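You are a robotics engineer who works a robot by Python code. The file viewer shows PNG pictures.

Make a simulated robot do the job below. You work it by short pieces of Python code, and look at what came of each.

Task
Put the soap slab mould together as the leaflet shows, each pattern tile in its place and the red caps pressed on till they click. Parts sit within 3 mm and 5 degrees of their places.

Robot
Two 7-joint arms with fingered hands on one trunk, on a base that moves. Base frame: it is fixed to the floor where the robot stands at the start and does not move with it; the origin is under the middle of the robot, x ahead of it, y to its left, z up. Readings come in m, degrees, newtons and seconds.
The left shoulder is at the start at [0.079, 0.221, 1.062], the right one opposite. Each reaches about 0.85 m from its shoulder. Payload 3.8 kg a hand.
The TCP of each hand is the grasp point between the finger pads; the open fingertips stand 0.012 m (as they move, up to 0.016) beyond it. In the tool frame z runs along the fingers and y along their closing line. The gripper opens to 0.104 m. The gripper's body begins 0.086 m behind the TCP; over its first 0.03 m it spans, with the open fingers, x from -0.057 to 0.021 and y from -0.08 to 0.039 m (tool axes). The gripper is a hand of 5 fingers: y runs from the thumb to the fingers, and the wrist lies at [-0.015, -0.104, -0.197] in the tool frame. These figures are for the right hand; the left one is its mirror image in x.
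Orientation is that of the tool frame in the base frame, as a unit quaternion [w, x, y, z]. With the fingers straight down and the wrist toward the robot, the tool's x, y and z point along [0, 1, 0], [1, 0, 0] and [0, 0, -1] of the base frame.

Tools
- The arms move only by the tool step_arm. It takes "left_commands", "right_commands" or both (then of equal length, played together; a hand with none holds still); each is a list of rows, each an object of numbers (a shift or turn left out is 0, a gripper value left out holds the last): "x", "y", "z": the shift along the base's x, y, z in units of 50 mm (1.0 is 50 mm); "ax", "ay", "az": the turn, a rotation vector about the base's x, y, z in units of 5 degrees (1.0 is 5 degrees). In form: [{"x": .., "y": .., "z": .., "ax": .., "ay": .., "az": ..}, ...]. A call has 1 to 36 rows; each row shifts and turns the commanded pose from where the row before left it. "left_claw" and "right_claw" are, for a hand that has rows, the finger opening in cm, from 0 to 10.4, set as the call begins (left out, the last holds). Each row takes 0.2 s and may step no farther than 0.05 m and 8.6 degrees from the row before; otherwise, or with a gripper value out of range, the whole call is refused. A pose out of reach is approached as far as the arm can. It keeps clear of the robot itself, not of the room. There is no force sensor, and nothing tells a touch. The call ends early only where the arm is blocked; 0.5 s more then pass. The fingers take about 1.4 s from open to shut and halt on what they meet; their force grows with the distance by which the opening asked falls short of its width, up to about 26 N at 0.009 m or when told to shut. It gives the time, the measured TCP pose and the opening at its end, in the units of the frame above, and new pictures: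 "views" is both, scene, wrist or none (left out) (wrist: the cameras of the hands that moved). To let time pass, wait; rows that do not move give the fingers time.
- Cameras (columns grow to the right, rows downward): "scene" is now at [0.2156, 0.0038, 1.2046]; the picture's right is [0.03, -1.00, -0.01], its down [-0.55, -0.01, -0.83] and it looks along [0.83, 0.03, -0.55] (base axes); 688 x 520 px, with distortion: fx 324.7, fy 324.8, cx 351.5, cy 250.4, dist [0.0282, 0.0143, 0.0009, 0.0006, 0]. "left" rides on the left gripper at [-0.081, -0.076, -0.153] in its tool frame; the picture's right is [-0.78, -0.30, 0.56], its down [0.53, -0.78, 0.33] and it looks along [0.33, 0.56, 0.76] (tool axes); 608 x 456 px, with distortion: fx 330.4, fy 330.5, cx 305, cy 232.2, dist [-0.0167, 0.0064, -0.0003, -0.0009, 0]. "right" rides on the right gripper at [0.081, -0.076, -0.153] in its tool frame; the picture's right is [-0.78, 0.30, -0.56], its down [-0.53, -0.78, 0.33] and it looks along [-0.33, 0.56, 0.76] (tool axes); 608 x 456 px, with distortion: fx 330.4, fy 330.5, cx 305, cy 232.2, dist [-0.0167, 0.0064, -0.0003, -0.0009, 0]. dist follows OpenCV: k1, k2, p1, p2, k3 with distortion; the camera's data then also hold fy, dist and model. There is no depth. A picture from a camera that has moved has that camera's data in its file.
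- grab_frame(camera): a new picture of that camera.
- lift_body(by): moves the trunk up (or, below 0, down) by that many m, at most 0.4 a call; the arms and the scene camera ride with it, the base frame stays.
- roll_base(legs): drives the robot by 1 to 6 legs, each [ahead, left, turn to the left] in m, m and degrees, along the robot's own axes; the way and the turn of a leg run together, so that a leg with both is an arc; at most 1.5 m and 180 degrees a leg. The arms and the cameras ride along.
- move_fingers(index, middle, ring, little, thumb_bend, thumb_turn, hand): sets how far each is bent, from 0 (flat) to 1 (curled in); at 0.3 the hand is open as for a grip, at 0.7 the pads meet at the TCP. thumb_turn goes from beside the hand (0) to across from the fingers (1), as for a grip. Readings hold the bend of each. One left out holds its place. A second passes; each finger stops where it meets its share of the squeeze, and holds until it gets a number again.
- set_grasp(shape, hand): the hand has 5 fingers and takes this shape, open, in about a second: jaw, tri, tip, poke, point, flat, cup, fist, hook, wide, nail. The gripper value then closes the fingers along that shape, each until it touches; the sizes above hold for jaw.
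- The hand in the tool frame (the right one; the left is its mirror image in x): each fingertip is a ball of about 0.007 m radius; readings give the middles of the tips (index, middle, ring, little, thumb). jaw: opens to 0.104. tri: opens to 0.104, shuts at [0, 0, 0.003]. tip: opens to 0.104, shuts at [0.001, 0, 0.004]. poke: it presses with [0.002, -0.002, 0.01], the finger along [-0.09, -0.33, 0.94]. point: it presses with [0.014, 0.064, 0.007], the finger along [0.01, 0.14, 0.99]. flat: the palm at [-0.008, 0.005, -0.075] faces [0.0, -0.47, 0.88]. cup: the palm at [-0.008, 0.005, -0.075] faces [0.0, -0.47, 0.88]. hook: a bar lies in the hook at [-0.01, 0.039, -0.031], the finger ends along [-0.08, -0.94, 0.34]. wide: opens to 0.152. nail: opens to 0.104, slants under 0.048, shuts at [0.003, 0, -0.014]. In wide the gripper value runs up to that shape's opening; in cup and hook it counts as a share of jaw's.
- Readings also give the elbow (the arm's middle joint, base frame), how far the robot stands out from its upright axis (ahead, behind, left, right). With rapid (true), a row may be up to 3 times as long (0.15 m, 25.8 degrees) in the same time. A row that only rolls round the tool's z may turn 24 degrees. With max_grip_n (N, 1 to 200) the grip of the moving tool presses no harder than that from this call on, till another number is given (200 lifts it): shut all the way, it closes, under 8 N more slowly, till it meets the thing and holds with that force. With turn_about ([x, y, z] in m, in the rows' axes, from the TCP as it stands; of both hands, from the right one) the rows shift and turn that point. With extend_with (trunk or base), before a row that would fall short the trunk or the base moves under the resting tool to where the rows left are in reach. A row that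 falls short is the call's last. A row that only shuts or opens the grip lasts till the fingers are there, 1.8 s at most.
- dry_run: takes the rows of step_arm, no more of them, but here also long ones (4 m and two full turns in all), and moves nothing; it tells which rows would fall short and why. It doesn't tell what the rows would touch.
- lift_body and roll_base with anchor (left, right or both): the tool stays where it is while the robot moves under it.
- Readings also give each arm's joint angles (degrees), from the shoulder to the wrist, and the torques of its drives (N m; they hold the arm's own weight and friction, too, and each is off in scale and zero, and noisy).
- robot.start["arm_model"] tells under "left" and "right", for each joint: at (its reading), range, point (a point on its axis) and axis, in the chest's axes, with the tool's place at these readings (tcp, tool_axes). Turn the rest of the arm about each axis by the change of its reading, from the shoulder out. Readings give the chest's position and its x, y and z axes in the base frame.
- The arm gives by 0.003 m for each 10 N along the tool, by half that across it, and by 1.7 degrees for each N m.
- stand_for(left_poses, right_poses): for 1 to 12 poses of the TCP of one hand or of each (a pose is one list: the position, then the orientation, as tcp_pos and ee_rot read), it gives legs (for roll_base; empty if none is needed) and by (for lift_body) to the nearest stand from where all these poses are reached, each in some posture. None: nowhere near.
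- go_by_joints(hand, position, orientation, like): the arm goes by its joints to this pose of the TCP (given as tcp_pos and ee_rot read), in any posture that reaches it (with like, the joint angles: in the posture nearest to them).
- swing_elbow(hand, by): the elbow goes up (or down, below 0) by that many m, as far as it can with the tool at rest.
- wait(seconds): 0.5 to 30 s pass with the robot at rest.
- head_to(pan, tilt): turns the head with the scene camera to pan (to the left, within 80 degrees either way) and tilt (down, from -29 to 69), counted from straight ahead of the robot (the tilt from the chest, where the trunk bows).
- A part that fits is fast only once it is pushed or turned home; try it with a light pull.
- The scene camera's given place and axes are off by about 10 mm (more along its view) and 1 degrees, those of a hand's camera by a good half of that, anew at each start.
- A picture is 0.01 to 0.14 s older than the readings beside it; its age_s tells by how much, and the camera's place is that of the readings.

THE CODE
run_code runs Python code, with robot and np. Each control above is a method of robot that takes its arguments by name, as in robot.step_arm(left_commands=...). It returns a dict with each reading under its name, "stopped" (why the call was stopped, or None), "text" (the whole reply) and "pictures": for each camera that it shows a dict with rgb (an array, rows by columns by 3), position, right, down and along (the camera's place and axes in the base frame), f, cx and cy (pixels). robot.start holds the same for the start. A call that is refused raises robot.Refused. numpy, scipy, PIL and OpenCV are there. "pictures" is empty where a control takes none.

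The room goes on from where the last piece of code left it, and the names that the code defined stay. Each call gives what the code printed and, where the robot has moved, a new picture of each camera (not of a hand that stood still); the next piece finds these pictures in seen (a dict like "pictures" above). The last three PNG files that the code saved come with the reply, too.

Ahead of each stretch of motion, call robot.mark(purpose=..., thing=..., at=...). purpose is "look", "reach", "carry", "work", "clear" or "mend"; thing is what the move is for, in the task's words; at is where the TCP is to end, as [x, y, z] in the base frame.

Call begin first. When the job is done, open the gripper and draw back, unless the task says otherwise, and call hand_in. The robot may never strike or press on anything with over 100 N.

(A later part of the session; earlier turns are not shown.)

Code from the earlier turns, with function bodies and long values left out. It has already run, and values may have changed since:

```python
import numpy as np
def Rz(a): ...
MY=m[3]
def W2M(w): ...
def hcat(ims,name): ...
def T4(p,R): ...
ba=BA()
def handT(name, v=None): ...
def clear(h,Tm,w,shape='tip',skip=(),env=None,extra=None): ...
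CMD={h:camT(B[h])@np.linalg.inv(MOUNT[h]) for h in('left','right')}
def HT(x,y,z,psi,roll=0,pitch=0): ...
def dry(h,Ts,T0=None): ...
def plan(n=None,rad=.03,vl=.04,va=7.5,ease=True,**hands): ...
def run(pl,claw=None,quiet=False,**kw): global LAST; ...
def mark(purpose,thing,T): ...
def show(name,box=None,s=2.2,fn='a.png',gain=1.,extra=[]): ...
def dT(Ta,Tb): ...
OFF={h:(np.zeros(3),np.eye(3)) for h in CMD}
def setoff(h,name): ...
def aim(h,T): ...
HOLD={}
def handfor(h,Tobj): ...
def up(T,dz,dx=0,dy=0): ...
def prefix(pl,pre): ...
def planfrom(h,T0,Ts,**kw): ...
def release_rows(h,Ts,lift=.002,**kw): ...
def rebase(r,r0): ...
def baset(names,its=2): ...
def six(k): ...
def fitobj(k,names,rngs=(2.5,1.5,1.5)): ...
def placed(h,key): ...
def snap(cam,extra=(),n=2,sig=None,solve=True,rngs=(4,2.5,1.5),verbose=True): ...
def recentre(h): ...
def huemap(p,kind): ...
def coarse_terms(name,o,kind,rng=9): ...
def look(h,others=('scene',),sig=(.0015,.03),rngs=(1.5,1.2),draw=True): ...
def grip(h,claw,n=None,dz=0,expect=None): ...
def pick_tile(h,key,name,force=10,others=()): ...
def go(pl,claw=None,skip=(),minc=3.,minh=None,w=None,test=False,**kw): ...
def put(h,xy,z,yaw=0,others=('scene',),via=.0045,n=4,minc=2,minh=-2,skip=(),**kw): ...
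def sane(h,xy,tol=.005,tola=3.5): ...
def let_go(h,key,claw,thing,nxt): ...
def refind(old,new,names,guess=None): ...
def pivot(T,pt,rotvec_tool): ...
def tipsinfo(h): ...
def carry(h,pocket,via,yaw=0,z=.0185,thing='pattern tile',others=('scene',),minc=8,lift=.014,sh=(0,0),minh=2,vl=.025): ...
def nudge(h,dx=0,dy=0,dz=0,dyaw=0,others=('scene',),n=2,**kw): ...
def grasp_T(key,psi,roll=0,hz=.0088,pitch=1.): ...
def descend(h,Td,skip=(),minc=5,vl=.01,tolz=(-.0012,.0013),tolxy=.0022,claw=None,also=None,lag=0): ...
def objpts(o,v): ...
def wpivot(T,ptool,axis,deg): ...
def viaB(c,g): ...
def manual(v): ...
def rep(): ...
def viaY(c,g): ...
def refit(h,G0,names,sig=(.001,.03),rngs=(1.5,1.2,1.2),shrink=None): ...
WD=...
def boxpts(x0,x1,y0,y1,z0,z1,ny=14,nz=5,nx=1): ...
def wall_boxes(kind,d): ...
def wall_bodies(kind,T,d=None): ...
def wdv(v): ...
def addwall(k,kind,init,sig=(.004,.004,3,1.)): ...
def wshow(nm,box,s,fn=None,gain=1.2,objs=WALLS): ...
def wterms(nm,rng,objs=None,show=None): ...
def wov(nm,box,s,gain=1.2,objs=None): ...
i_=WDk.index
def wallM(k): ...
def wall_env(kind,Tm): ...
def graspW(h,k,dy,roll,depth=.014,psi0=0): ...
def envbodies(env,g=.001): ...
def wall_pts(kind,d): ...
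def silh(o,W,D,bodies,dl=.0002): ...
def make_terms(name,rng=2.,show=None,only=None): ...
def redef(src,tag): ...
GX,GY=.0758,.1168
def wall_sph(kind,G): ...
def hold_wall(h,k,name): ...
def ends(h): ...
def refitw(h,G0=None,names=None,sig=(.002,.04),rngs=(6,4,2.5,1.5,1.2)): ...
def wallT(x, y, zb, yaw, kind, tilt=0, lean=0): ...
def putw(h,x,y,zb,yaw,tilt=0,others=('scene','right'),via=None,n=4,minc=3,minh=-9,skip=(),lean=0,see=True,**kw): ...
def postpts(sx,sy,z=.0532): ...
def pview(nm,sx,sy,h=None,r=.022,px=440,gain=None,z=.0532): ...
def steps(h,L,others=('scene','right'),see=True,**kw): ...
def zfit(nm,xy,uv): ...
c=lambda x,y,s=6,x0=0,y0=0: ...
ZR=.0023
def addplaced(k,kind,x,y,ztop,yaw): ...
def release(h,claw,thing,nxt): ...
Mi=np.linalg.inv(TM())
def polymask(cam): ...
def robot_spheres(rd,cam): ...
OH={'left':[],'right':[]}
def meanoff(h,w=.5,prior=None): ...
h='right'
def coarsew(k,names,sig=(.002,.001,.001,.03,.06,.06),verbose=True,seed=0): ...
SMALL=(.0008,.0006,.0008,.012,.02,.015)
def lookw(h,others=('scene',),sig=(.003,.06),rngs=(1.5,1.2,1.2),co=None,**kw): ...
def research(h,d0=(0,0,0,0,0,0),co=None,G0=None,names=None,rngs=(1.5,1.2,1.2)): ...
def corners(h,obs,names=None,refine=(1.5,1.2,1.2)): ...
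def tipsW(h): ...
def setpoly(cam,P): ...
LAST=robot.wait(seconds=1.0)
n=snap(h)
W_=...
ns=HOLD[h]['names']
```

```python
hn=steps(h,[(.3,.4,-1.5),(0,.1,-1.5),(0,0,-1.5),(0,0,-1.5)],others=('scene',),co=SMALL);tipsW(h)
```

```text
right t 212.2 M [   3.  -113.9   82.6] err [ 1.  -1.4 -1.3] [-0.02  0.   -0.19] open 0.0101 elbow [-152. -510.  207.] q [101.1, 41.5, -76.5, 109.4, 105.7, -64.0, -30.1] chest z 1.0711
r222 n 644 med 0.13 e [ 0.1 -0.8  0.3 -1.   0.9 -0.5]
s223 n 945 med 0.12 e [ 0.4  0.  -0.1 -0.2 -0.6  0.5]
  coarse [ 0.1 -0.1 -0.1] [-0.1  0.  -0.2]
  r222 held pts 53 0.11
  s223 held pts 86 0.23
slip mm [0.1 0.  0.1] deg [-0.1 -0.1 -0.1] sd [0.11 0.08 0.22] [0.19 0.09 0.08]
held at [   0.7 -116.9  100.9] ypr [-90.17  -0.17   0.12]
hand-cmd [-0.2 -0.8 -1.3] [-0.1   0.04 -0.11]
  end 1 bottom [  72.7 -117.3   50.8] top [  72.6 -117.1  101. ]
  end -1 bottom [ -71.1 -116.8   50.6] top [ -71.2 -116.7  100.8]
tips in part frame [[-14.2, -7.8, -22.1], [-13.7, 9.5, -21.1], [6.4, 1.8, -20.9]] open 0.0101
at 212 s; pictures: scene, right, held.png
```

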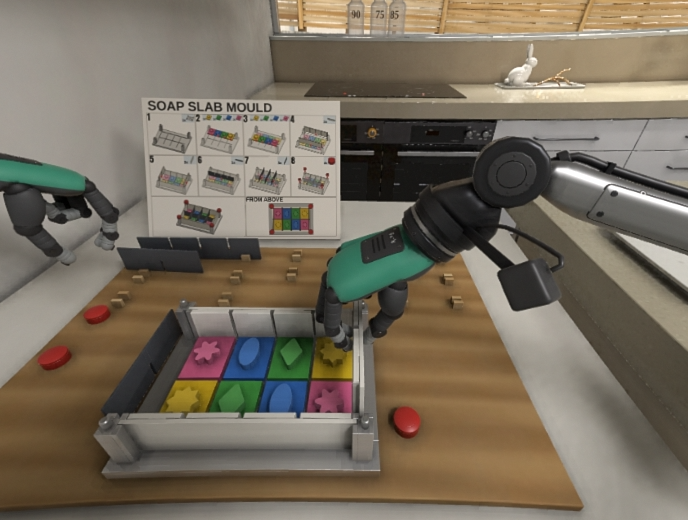

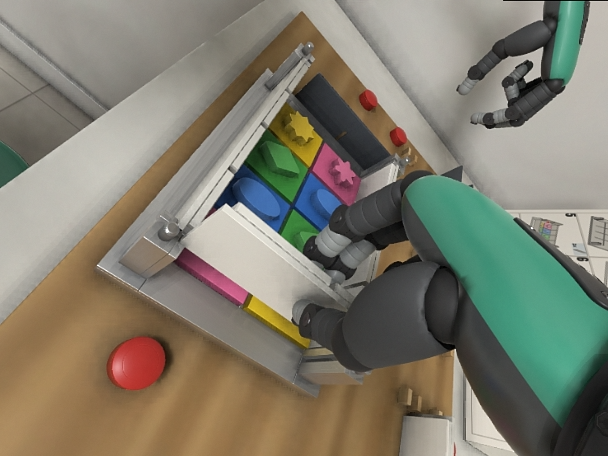

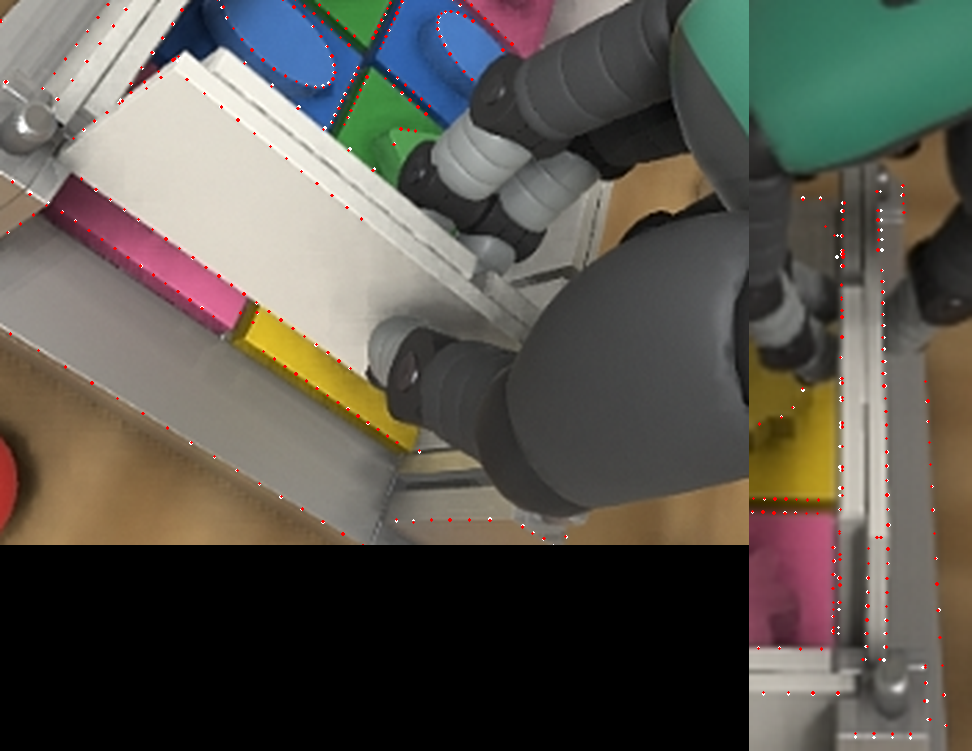

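```python
hn=steps(h,[(-.3,0,-3),(-.2,0,-6),(0,0,-8),(0,0,-8),(0,0,-8),(0,0,-7),(0,0,-5),(0,0,-3),(0,0,-1.5)],others=('scene',),sig=(.001,.015),rngs=(2,1.5,1.2));tipsW(h)
```

```text
right t 214.1 M [   1.8 -113.5   33.1] err [ 0.3 -1.  -1.3] [ 0.08  0.13 -0.07] open 0.0105 elbow [-158. -515.  184.] q [96.1, 42.3, -78.8, 110.6, 101.2, -60.0, -31.7] chest z 1.0712
r224 n 635 med 0.16 e [-0.7 -0.6  0.3  0.6  0.3  0.5]
s225 n 942 med 0.13 e [ 0.6 -0.1  0.1 -0.5 -1.1  0.9]
  r224 held pts 38 0.05
  s225 held pts 38 0.19
slip mm [-0.2 -0.  -0.7] deg [-0.1  0.4  0.1] sd [0.12 1.   0.27] [0.33 0.1  0.14]
held at [   0.4 -116.5   52.2] ypr [-90.02   0.3    0.07]
hand-cmd [ 0.  -0.6  0.2] [-0.04  0.01 -0.1 ]
  end 1 bottom [  72.4 -116.3    2.1] top [  72.3 -116.5   52.3]
  end -1 bottom [ -71.5 -116.2    1.9] top [ -71.5 -116.5   52.1]
tips in part frame [[-13.3, -7.3, -20.9], [-13.6, 9.8, -18.9], [6.8, 1.8, -20.1]] open 0.0105
at 214 s; pictures: scene, right, held.png
```

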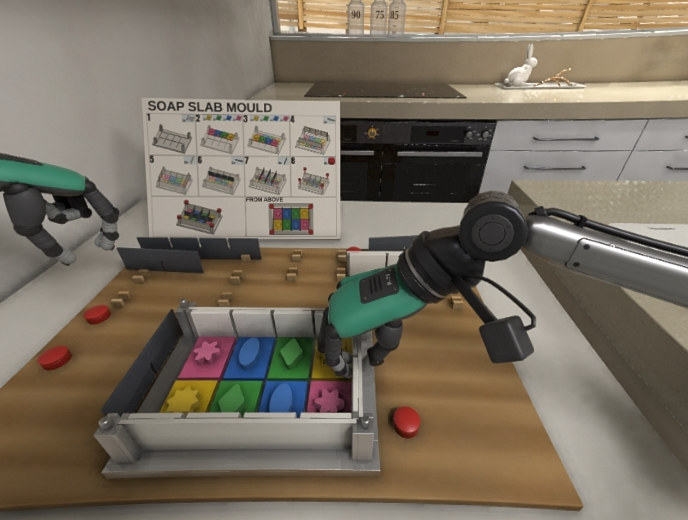

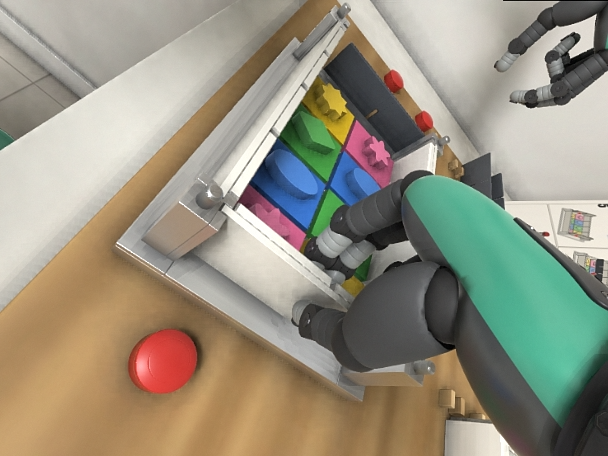

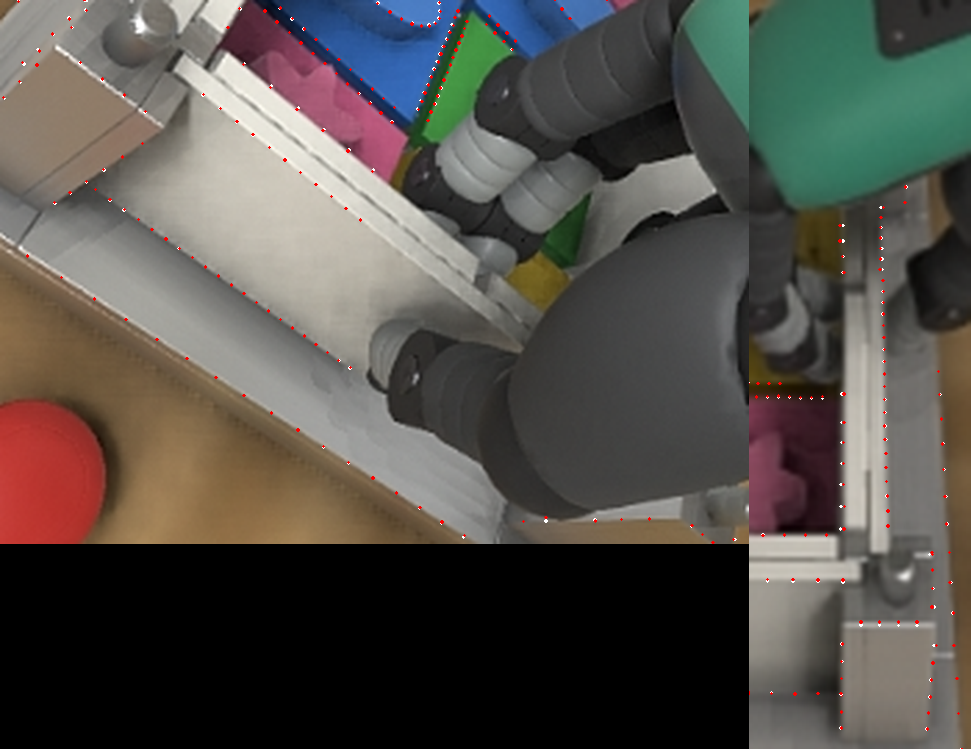

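```python
Tg=graspW('right','SW2',.008,-5,.016)@T4([0,.0005,0],np.eye(3));print(W2M(Tg[:3,3]),clear(h,Mi@Tg,.022,'tri',skip=('SW2',)))
print('at left end',clear(h,Mi@HT(-.008,.1137,.0366,90,-5),.021,'tri'))
release(h,2.2,'first short wall',up(CMD[h],.05))
addplaced('SW1p','SW',0,-GY,.0525,-90)
ns=[snap(c) for c in('right','scene')];fitobj('SW1p',ns)
T0=CMD[h];OFF[h]=(Rz(MY)@np.array([-.0003,-.0001,-.001]),np.eye(3))
pl=plan(right=[up(T0,.05),HT(.11,-.14,.10,48,-5),HT(.225,-.158,.08,4,-5),aim(h,up(Tg,.040))],rad=.02,va=8.)
go({h:pl[h][:3]},minc=3)
mark('reach','second short wall',Tg)
go({h:pl[h][3:]},minc=5)
n=snap(h);print(*dT(handT(n),up(Tg,.040)));setoff(h,n)
show(n,None,2,'a.png',1.1)
print(dry(h,[Tg,up(Tg,.09),HT(.12,-.02,.125,45,-5),HT(-.008,.1137,.11,90,-5),HT(-.008,.1137,.036,90,-5)]))
```

```text
[ 0.2357 -0.1602  0.0206] (np.float64(12.7), 'rack8')
at left end (np.float64(4.9), 'D1')
right t 215.6 M [   2.3 -113.5   33.5] err [ 0.8 -1.1 -0.9] [-0.03  0.12 -0.19] open 0.0209 elbow [-155. -515.  186.] q [96.0, 42.2, -78.9, 110.5, 101.1, -60.0, -31.7] chest z 1.0711
tips [0.008  0.0168 0.0039] [-0.0094  0.0175  0.0037] [-0.0247 -0.0063 -0.0565] [ 0.0005 -0.0187  0.0032] [0.62, 0.62, 0.96, 0.97, 0.62, 1.0]
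r226 n 621 med 0.17 e [ 0.2 -0.7 -0.5 -0.7  0.   0.8]
s227 n 1003 med 0.13 e [ 0.8 -0.   0.  -0.5 -1.4  1. ]
SW1p [  -0.1 -116.7   52.3] [-90.13   0.09   0.22] sd [1.   0.09 0.17] [0.13 0.25 0.08] [np.float64(0.13), np.float64(0.29)]
right 3 rows; hand (3.7, 'SW1p', 1) load (99, '', 0) 
right t 216.7 M [  23.7 -121.6   86.1] err [-0.8 -3.2 -1.6] [-0.07 -0.07 -0.31] open 0.0231 elbow [-156. -510.  213.] q [101.9, 41.8, -77.1, 108.7, 100.1, -62.6, -20.6] chest z 1.0729
right 12 rows; hand (14.7, 'SW2', 12) load (99, '', 0) 
right t 219.6 M [ 236.  -162.2   60.7] err [ 0.1 -2.1 -0.8] [ 0.04  0.02 -0.27] open 0.0231 elbow [ -97. -395.  244.] q [110.9, 16.7, -92.6, 68.8, 64.1, -72.2, 53.4] chest z 1.0719
r228 n 111 med 0.16 e [ 0.2 -0.   2.5 -0.9  1.1  1. ]
[ 0.5 -0.7 -1. ] [-0.04  0.01 -0.43]
hand-cmd [ 0.2 -0.8 -2. ] [-0.04  0.01 -0.43]
every row is in reach
at 220 s; pictures: scene, right, a.png
```

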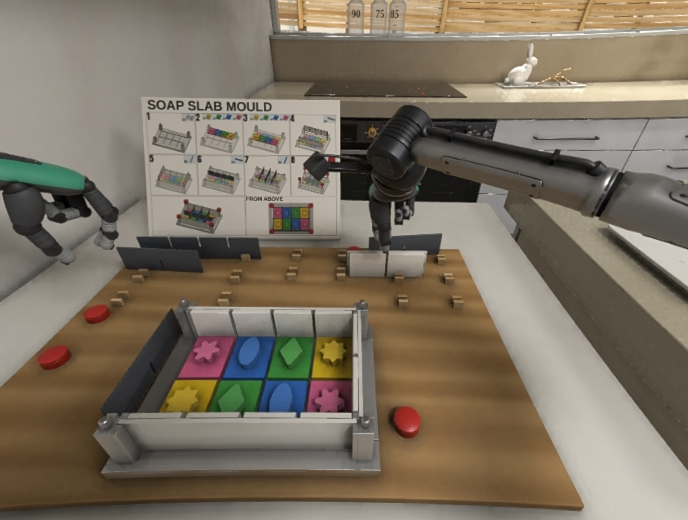

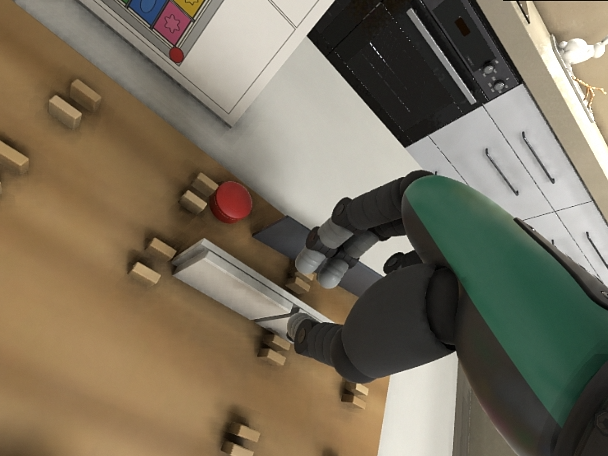

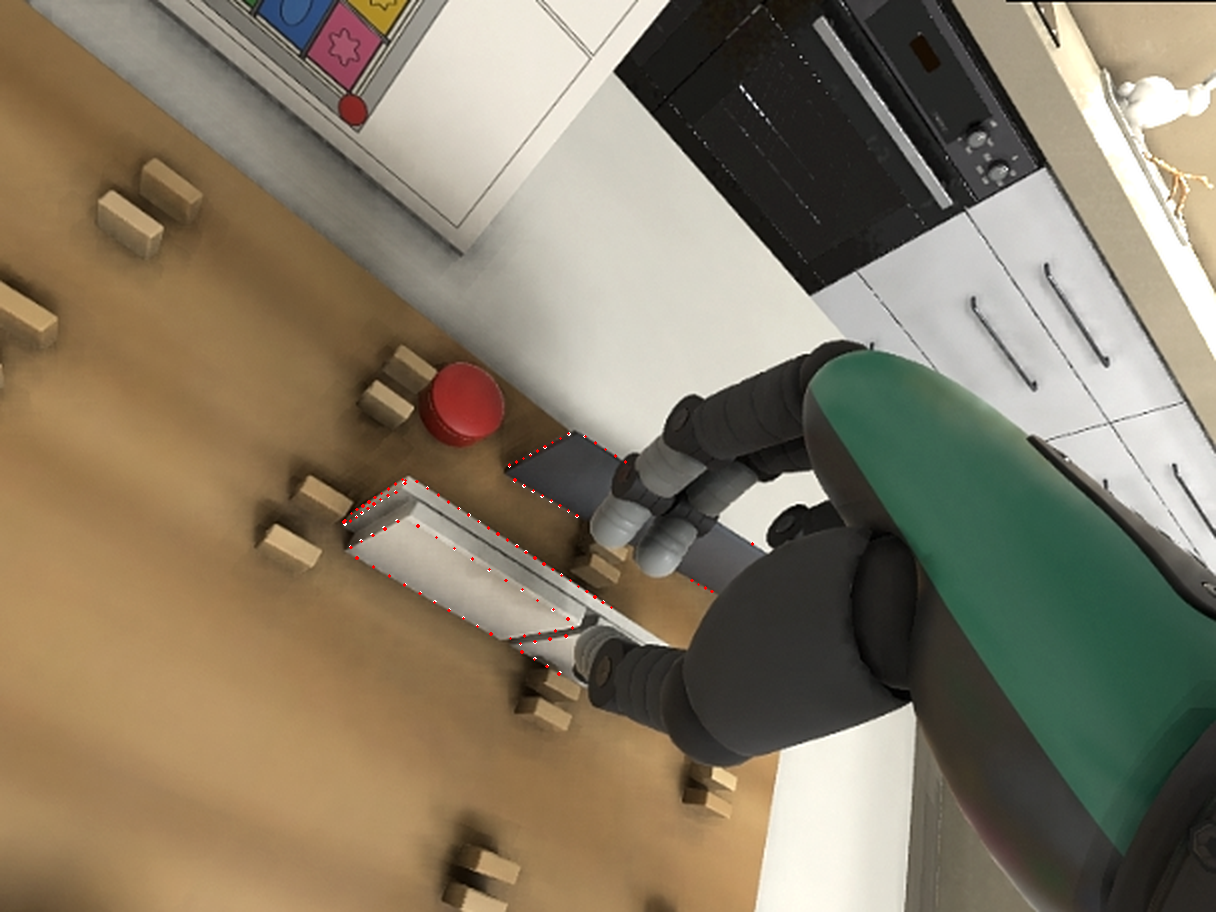

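```python
Tg=graspW('right','SW2',.008,-5,.016)@T4([0,-.0003,0],np.eye(3))
OFF[h]=(Rz(MY)@np.array([0,-.0005,-.0014]),OFF[h][1])
go(plan(vl=.013,right=[aim(h,Tg)]),minc=4,skip=('SW2',))
n=snap(h);d=dT(handT(n),Tg);print('at grasp',*d)
assert np.abs(d[0]).max()<2.2
hold_wall(h,'SW2',n)
r=grip(h,.6)
if LAST['right_bend'][2]<.995: r=run({h:[CMD[h].copy()]})
print(np.array(LAST['right_fingertips']),LAST['right_bend'])
hn=lookw(h,('scene',),co=(.002,.001,.001,.02,.06,.05));tipsW(h)
```

```text
right 5 rows; hand (14.4, 'rack8', 5) load (99, '', 0) 
right t 220.8 M [ 236.4 -160.7   20.3] err [ 1.5 -1.1 -1.6] [-0.08 -0.05 -0.21] open 0.0231 elbow [ -96. -397.  228.] q [107.1, 17.2, -93.7, 69.8, 60.8, -69.2, 55.3] chest z 1.0719
r229 n 86 med 0.16 e [-0.7  0.7  2.  -0.1  0.9  1.6]
at grasp [ 1.  -0.7 -1.2] [ 0.01 -0.08  0.1 ]
right t 222.1 M [ 236.4 -160.6   20.3] err [ 1.5 -1.  -1.6] [-0.08 -0.05 -0.21] open 0.0102 elbow [ -96. -397.  228.] q [107.1, 17.2, -93.8, 69.8, 60.7, -69.2, 55.3] chest z 1.0719
tips [0.0079 0.0101 0.0029] [-0.0087  0.0097  0.0028] [-0.0256 -0.0076 -0.0595] [-0.0003 -0.0107  0.0019] [0.69, 0.69, 0.98, 0.99, 0.66, 1.0]
right t 222.8 M [ 236.5 -160.7   20.4] err [ 1.6 -1.  -1.5] [-0.08 -0.05 -0.21] open 0.0081 elbow [ -96. -397.  228.] q [107.1, 17.2, -93.8, 69.8, 60.7, -69.2, 55.3] chest z 1.0719
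[[ 0.0079  0.0096  0.0046]
 [-0.009   0.0091  0.0026]
 [-0.0249 -0.0058 -0.0651]
 [-0.0366 -0.0058 -0.0701]
 [-0.0003 -0.0107  0.0019]] [0.68, 0.69, 1.0, 1.0, 0.66, 1.0]
r230 n 16 med 0.16 e [-0.5  0.8  0.3 -0.7 -0.5  0.2]
s231 n 1061 med 0.14 e [ 0.4  0.  -0.1  0.2 -0.8  0.1]
  coarse [-0.6 -0.4 -0.4] [-0.7  1.4 -2.1]
  r230 held pts 54 0.06
  s231 held pts 93 0.17
slip mm [-0.3 -0.4 -0.5] deg [-0.1  1.6 -1.4] sd [0.32 0.13 0.48] [0.16 0.16 0.18]
held at [ 237.4 -168.3   37.1] ypr [-0.67  1.71 -0.12]
hand-cmd [ 0.4 -1.1 -1.6] [-0.02  0.05 -0.22]
  end 1 bottom [236.7 -96.5 -13.2] top [238.2 -96.4  36.9]
  end -1 bottom [ 235.1 -240.3  -12.9] top [ 236.6 -240.2   37.2]
tips in part frame [[7.8, 15.3, -21.7], [7.7, -1.4, -18.3], [-12.3, 6.9, -18.9]] open 0.0081
at 223 s; pictures: scene, right, held.png
```

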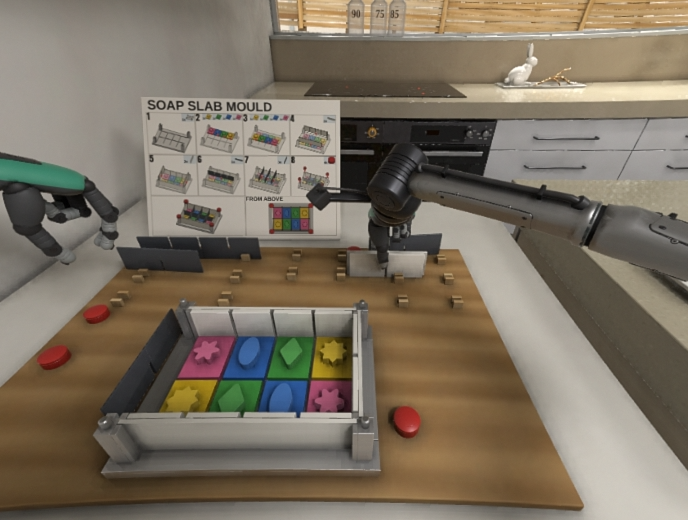

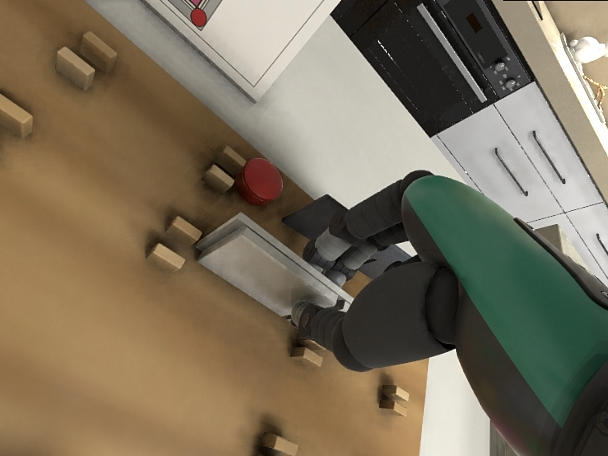

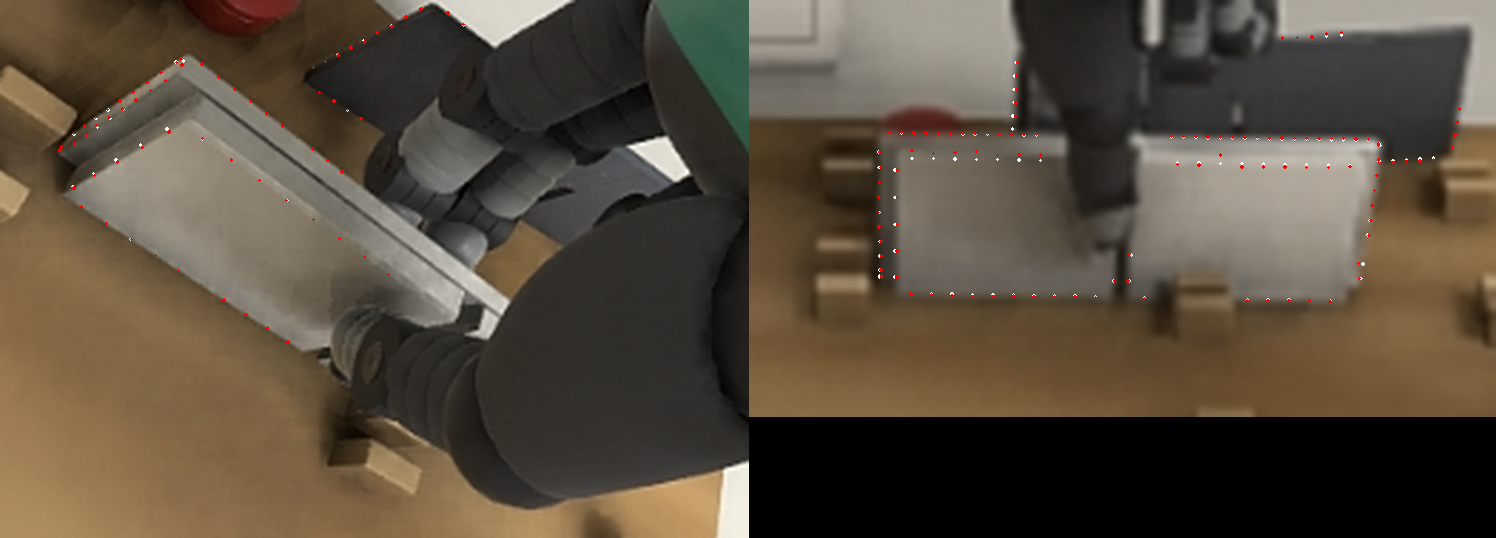

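```python
mark('carry','second short wall',handfor(h,wallT(0,GY,ZR,90,'SW')))
OFF[h]=(Rz(MY)@np.array([-.0002,-.0006,-.001]),OFF[h][1])
W_=[up(CMD[h],.035),aim(h,handfor(h,wallT(.205,-.14,.072,10,'SW'))),aim(h,handfor(h,wallT(.11,-.02,.085,48,'SW'))),aim(h,handfor(h,wallT(.008,.106,.080,87,'SW'))),aim(h,handfor(h,wallT(0,GY,.069,90,'SW')))]
go(plan(right=W_,rad=.025,vl=.033,va=7),minc=3,minh=3)
hn=lookw(h,('scene','left'),co=(.002,.001,.001,.02,.05,.05));tipsW(h)
```

```text
right 17 rows; hand (21.5, 'D3', 1) load (2.6, 'rack3', 1) 
Traceback (most recent call last):
  File "code162", line 4, in <module>
    go(plan(right=W_,rad=.025,vl=.033,va=7),minc=3,minh=3)
    ~~^^^^^^^^^^^^^^^^^^^^^^^^^^^^^^^^^^^^^^^^^^^^^^^^^^^^
  File "code56", line 11, in go
    if not test and (min(cs)[0]<minc or min(ch)[0]<minh or ('every row' not in d and 'extend_with' not in kw)): raise RuntimeError('not run')
                                                                                                                ^^^^^^^^^^^^^^^^^^^^^^^^^^^^^
RuntimeError: not run
at 223 s; pictures: scene
```

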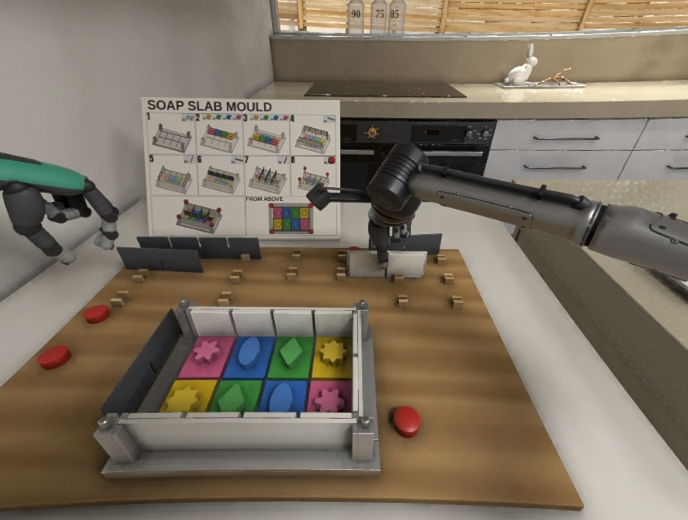

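```python
go(plan(right=W_,rad=.025,vl=.033,va=7),minc=3,minh=2)
hn=lookw(h,('scene','left'),co=(.002,.001,.001,.02,.05,.05));tipsW(h)
```

```text
right 17 rows; hand (21.5, 'D3', 1) load (2.6, 'rack3', 1) 
right t 226.9 M [ -6.  115.  100.6] err [ 1.4 -0.7 -2.8] [ 0.03  0.02 -0.2 ] open 0.0081 elbow [ -95. -308.  232.] q [106.4, -0.8, -78.8, 79.8, 94.3, -62.7, -14.2] chest z 1.0719
r232 n 334 med 0.19 e [-1.2 -0.8 -0.3  0.7  1.  -1.3]
s233 n 943 med 0.14 e [ 0.4  0.1 -0.3  0.4 -0.6  0.4]
l234 n 155 med 0.15 e [ 1.  -0.4  0.9  0.4 -0.5  0.2]
  coarse [ 0.9 -0.7 -1.8] [1.9 0.7 1.6]
  r232 held pts 55 0.1
  s233 held pts 74 0.17
  l234 held pts 22 0.17
slip mm [ 0.8 -0.8 -1.8] deg [2.2 0.7 1.6] sd [0.11 0.07 0.17] [0.1  0.1  0.08]
held at [  2.3 117.7 115.7] ypr [91.63  0.62  2.06]
hand-cmd [ 1.3 -0.5 -2.7] [ 0.05 -0.13 -0.25]
  end 1 bottom [-71.4 115.1  68.1] top [-69.6 115.7 118.3]
  end -1 bottom [ 72.4 119.1  62.9] top [ 74.1 119.7 113.1]
tips in part frame [[8.4, 16.3, -19.4], [7.7, -1.1, -17.8], [-13.8, 6.8, -18.9]] open 0.0081
at 227 s; pictures: scene, right, held.png
```

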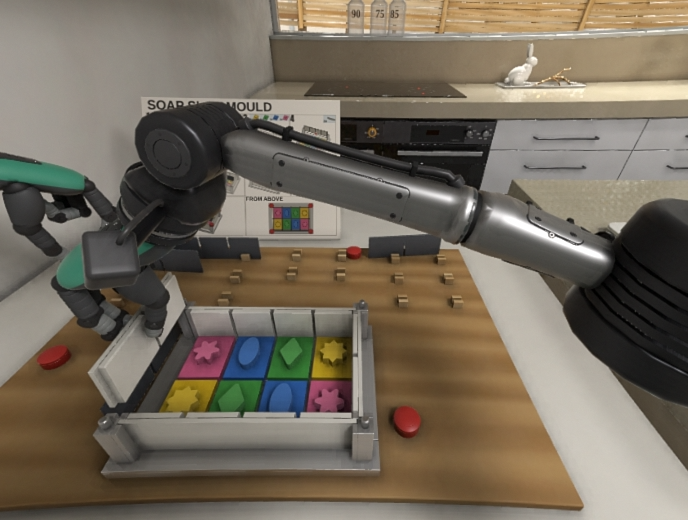

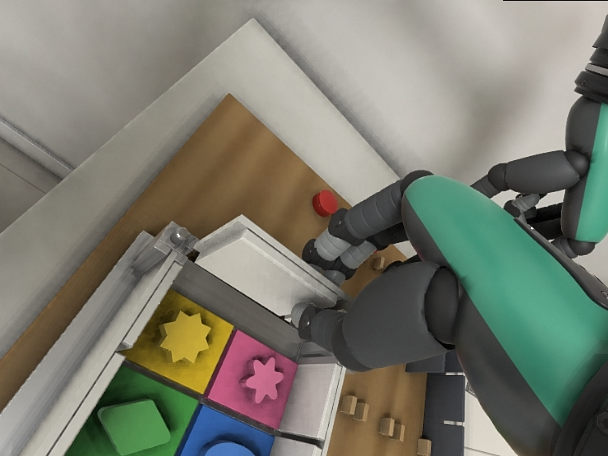

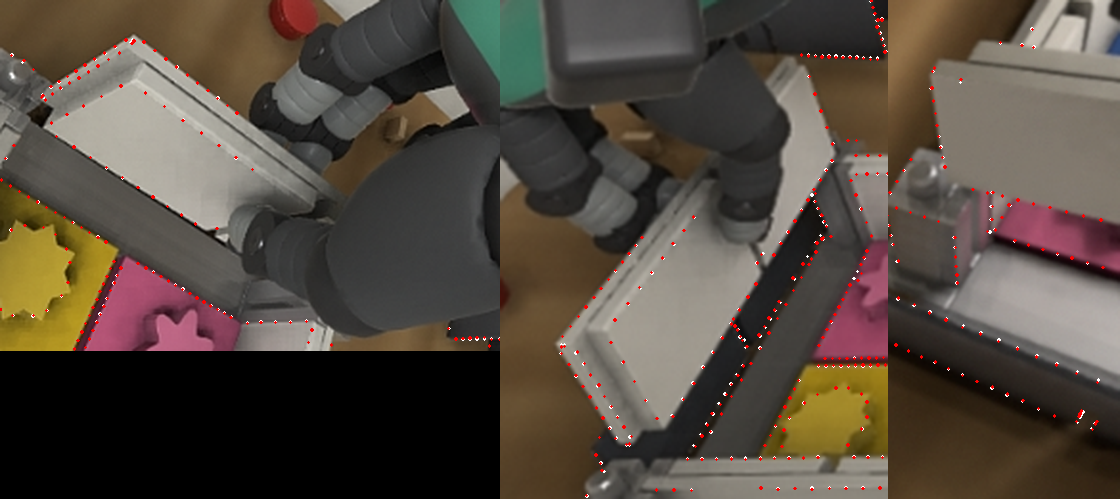

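```python
OH['right']=[];meanoff('right',prior=(.2,-.6,-1.8))
hn=putw(h,0,GY,.0565,90,others=('scene','left'),via=.005,n=4,co=SMALL);tipsW(h)
ns=HOLD[h]['names'];hcat([pview(ns[0],-1,1,h),pview(ns[2],1,1,h),pview(ns[1],-1,1,h),pview(ns[1],1,1,h)],'a.png')
```

```text
aim off [ 0.7 -0.5 -2.3]
right 4 rows; hand (50.9, 'D1', 4) load (2.7, 'pinNL', 3) 
right t 227.9 M [ -7.2 114.9  91.7] err [ 1.5 -0.4 -2. ] [ 0.12  0.08 -0.43] open 0.0081 elbow [ -90. -313.  228.] q [106.1, 0.7, -80.3, 83.7, 90.5, -59.9, -10.2] chest z 1.0718
r235 n 316 med 0.21 e [-2.4  1.1  0.6  0.1  0.4 -1.1]
s236 n 901 med 0.14 e [ 0.4  0.3 -0.2  0.9 -0.7  0.6]
l237 n 162 med 0.19 e [ 0.9 -0.6  1.  -0.2 -0.5  0.2]
  coarse [ 0.2  0.1 -0.2] [-0.4  0.2 -0.2]
  r235 held pts 54 0.08
  s236 held pts 64 0.19
  l237 held pts 27 0.28
slip mm [0.  0.1 0. ] deg [-0.1  0.  -0. ] sd [0.11 0.08 0.17] [0.11 0.1  0.08]
held at [  0.  117.3 106.4] ypr [89.91 -0.15  0.04]
hand-cmd [ 0.8 -0.  -2.5] [ 0.22 -0.01 -0.3 ]
  end 1 bottom [-71.9 117.5  56.3] top [-71.9 117.4 106.5]
  end -1 bottom [ 71.9 117.3  56.2] top [ 72.  117.2 106.4]
tips in part frame [[8.4, 16.3, -19.4], [7.7, -1.2, -17.8], [-13.8, 6.8, -18.9]] open 0.0081
at 228 s; pictures: scene, right, held.png, a.png
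```

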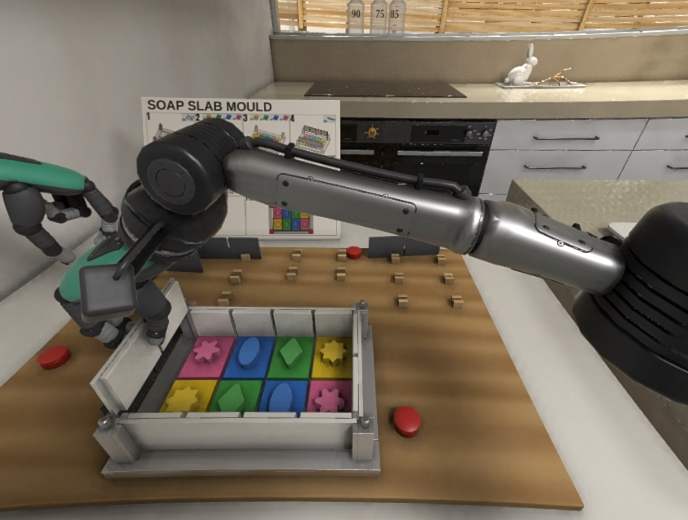

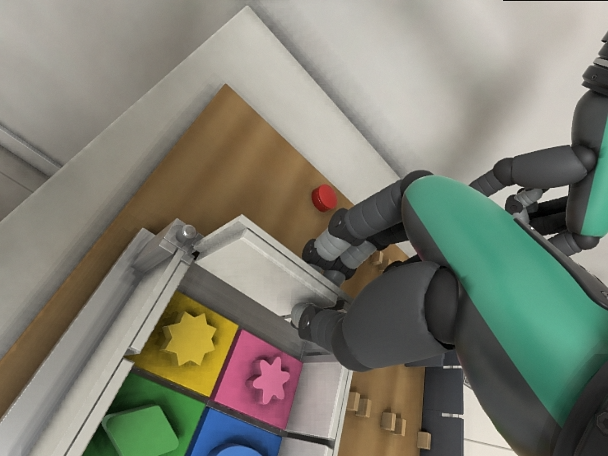

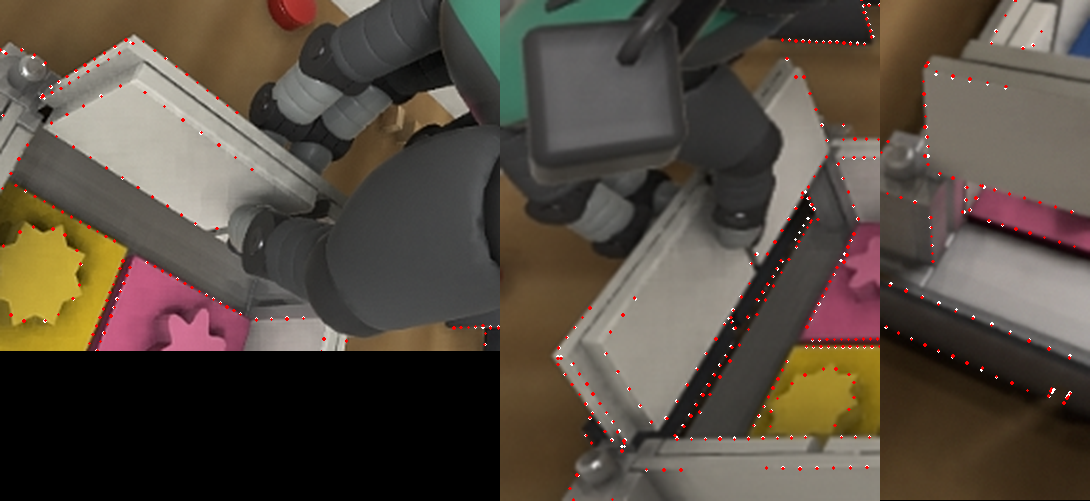

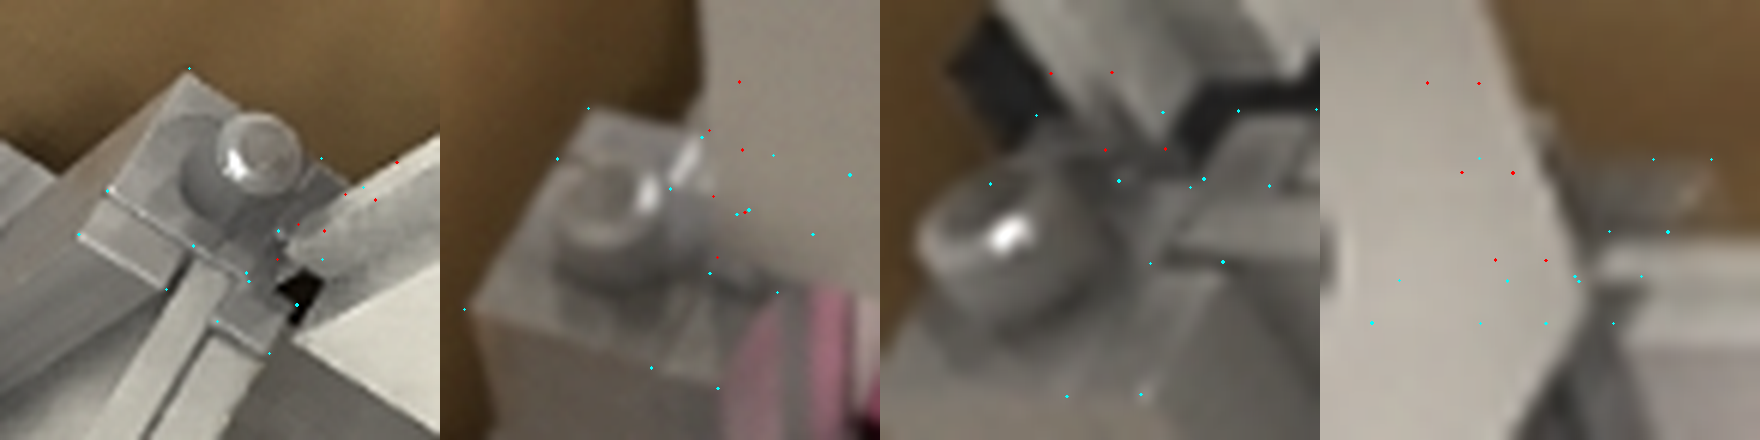

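```python
hn=steps(h,[(0,-.5,-1.5),(0,-.1,-1.5),(0,0,-1.5),(0,0,-1.5)],others=('scene','left'),co=SMALL);tipsW(h)
```

```text
right t 229.1 M [ -8.4 114.4  87.7] err [ 0.2 -0.2  0. ] [ 0.22  0.08 -0.31] open 0.0081 elbow [ -92. -317.  224.] q [105.7, 0.9, -80.6, 84.2, 90.0, -59.5, -9.9] chest z 1.0719
r238 n 314 med 0.21 e [-1.1 -0.7 -0.3 -0.5  2.9 -0.4]
s239 n 893 med 0.14 e [ 0.4  0.2 -0.3  0.4 -0.6  0.6]
l240 n 168 med 0.18 e [ 1.  -0.7  1.1 -0.4 -0.7 -0.1]
  coarse [ 0.4 -0.3 -0.4] [ 0.3  0.4 -0.2]
  r238 held pts 54 0.1
  s239 held pts 62 0.21
  l240 held pts 28 0.25
slip mm [-0.  -0.5  0.1] deg [0.9 0.  0.1] sd [0.11 0.08 0.17] [0.1  0.1  0.08]
held at [ -0.  116.5 102.8] ypr [89.95 -0.24  0.93]
hand-cmd [ 0.2 -0.1 -0.2] [ 0.33 -0.02 -0.33]
  end 1 bottom [-72.8 116.8  53.8] top [-72.  116.6 104. ]
  end -1 bottom [ 71.1 116.7  51.5] top [ 71.9 116.5 101.7]
tips in part frame [[8.5, 16.4, -19.8], [7.8, -1.0, -17.9], [-13.8, 7.0, -19.2]] open 0.0081
at 229 s; pictures: scene, right, held.png
```

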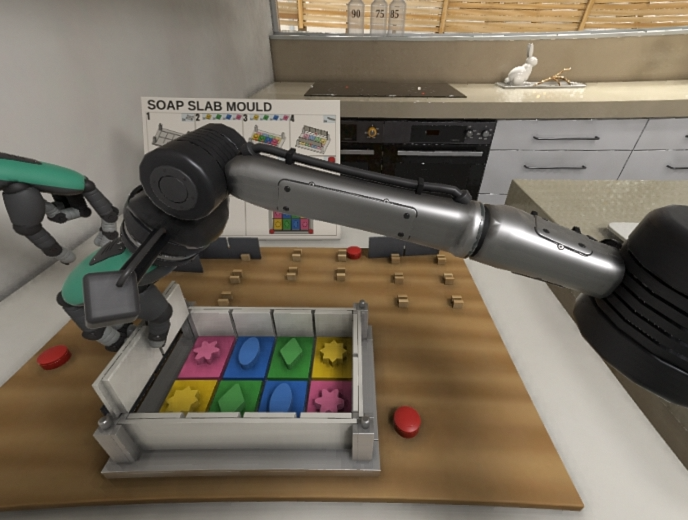

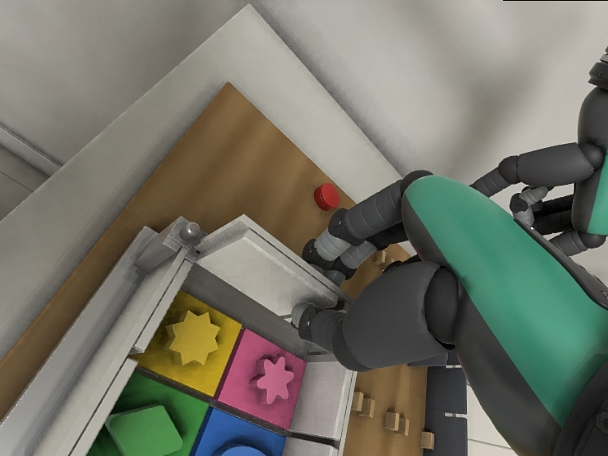

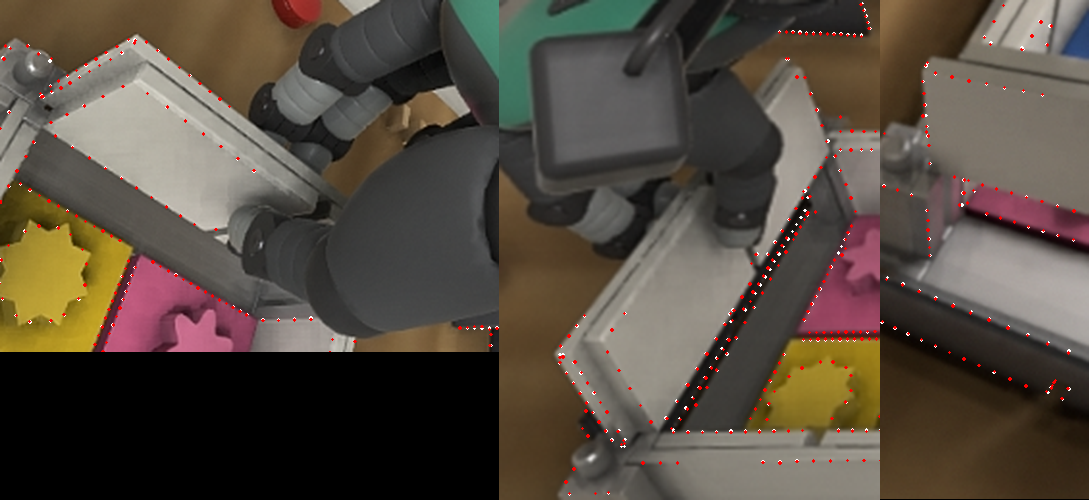

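```python
hn=steps(h,[(.8,0,.3),(.6,0,-.3),(0,0,-1.2)],others=('scene','left'),co=SMALL);tipsW(h)
```

```text
right t 230.2 M [ -9.6 114.1  85.9] err [-2.3 -0.6 -0.6] [ 0.09  0.19 -0.2 ] open 0.0065 elbow [ -96. -315.  224.] q [105.5, 0.8, -80.7, 83.9, 90.0, -59.5, -10.2] chest z 1.0718
r241 n 304 med 0.23 e [-1.7 -0.8 -0.7  1.2  0.9  0.8]
s242 n 880 med 0.14 e [ 0.5  0.2 -0.2  0.5 -0.8  0.7]
l243 n 173 med 0.18 e [ 1.1 -0.7  1.2 -0.4 -1.1 -0.2]
  coarse [ 0.1  0.2 -0.2] [-0.4  0.8 -0. ]
  r241 held pts 53 0.09
  s242 held pts 58 0.2
  l243 held pts 24 0.21
slip mm [ 0.2  0.2 -0.2] deg [-0.6  0.8  0. ] sd [0.11 0.08 0.17] [0.11 0.1  0.09]
held at [  0.4 117.3 100.5] ypr [90.05  0.7   0.39]
hand-cmd [-0.5  0.5 -1.2] [ 0.23  0.05 -0.28]
  end 1 bottom [-71.9 116.7  50.8] top [-71.5 117.3 101. ]
  end -1 bottom [ 72.  116.8  49.8] top [ 72.3 117.4 100. ]
tips in part frame [[8.0, 15.7, -19.5], [7.8, -1.0, -17.6], [-13.7, 7.0, -19.1]] open 0.0065
at 230 s; pictures: scene, held.png
```

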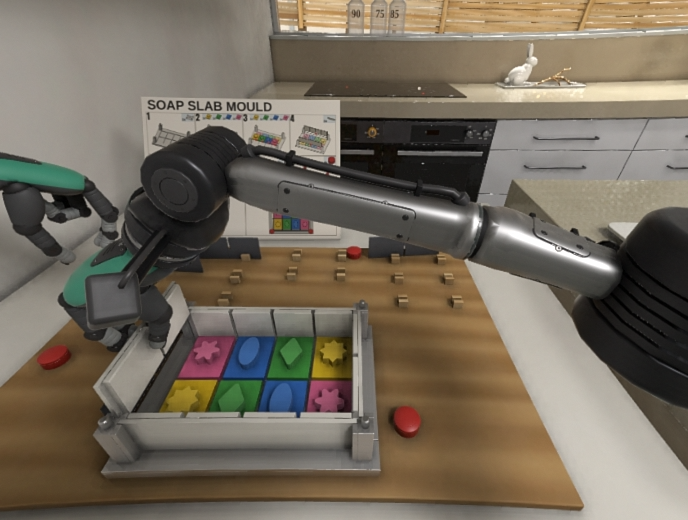

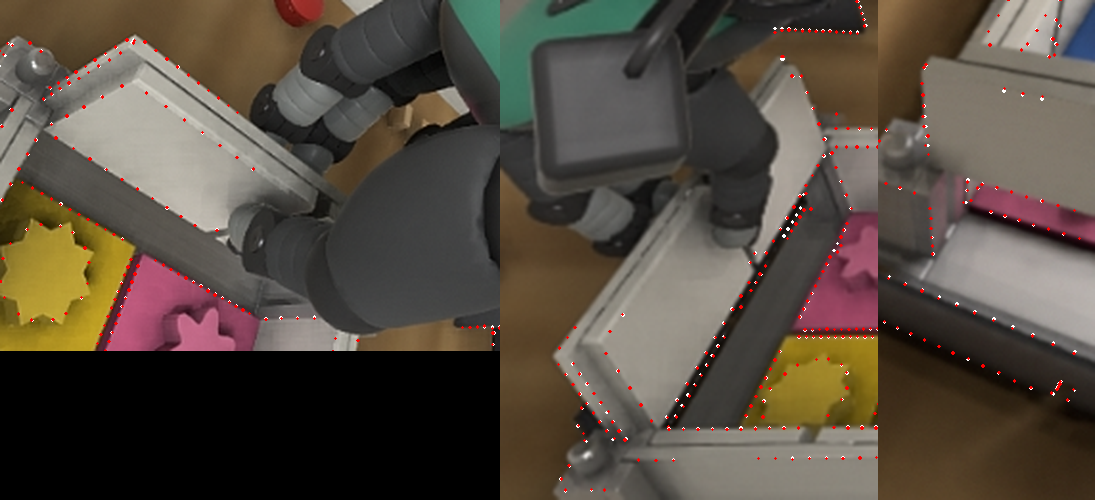

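```python
Tb=up(CMD[h],-.0485);print(clear(h,Mi@Tb,.008,'tri'),clear(h,Mi@Tb,.019,'tri'))
hn=steps(h,[(-.4,-.3,-3),(-.3,-.2,-6),(0,0,-8),(0,0,-8),(0,0,-8),(0,0,-7),(0,0,-5),(0,0,-2.5),(0,0,-1.2)],others=('scene','left'),sig=(.001,.015),rngs=(2,1.5,1.2));tipsW(h)
```

```text
(np.float64(10.5), 'D1') (np.float64(6.4), 'D1')
right t 232.5 M [ -8.1 113.   36.9] err [-0.1 -1.2 -0.9] [ 0.21  0.09 -0.08] open 0.0069 elbow [ -94. -320.  204.] q [101.2, 1.7, -84.8, 85.2, 86.4, -54.9, -10.1] chest z 1.0732
r244 n 234 med 0.28 e [ 0.4  0.5 -0.1 -1.2 -1.7  2.4]
s245 n 695 med 0.14 e [ 0.7 -1.   0.4 -2.6 -1.3  1.3]
l246 n 176 med 0.21 e [ 0.3 -0.7  0.1 -1.9  0.2 -0.3]
  r244 held pts 19 0.08
  s245 held pts 6 0.42
  l246 held pts 17 0.17
slip mm [-0.8  0.3  0.6] deg [-0.5 -1.   0. ] sd [0.19 0.2  0.32] [0.29 0.17 0.19]
held at [ -0.1 116.1  53. ] ypr [90.01 -0.18  0.13]
hand-cmd [-0.   0.4 -0.6] [ 0.11  0.26 -0.32]
  end 1 bottom [-72.1 116.2   3. ] top [-72.  116.1  53.2]
  end -1 bottom [ 71.7 116.2   2.7] top [ 71.8 116.1  52.9]
tips in part frame [[8.2, 16.2, -20.7], [8.3, -1.2, -18.4], [-14.4, 6.6, -19.1]] open 0.0069
at 232 s; pictures: scene, right, held.png
```

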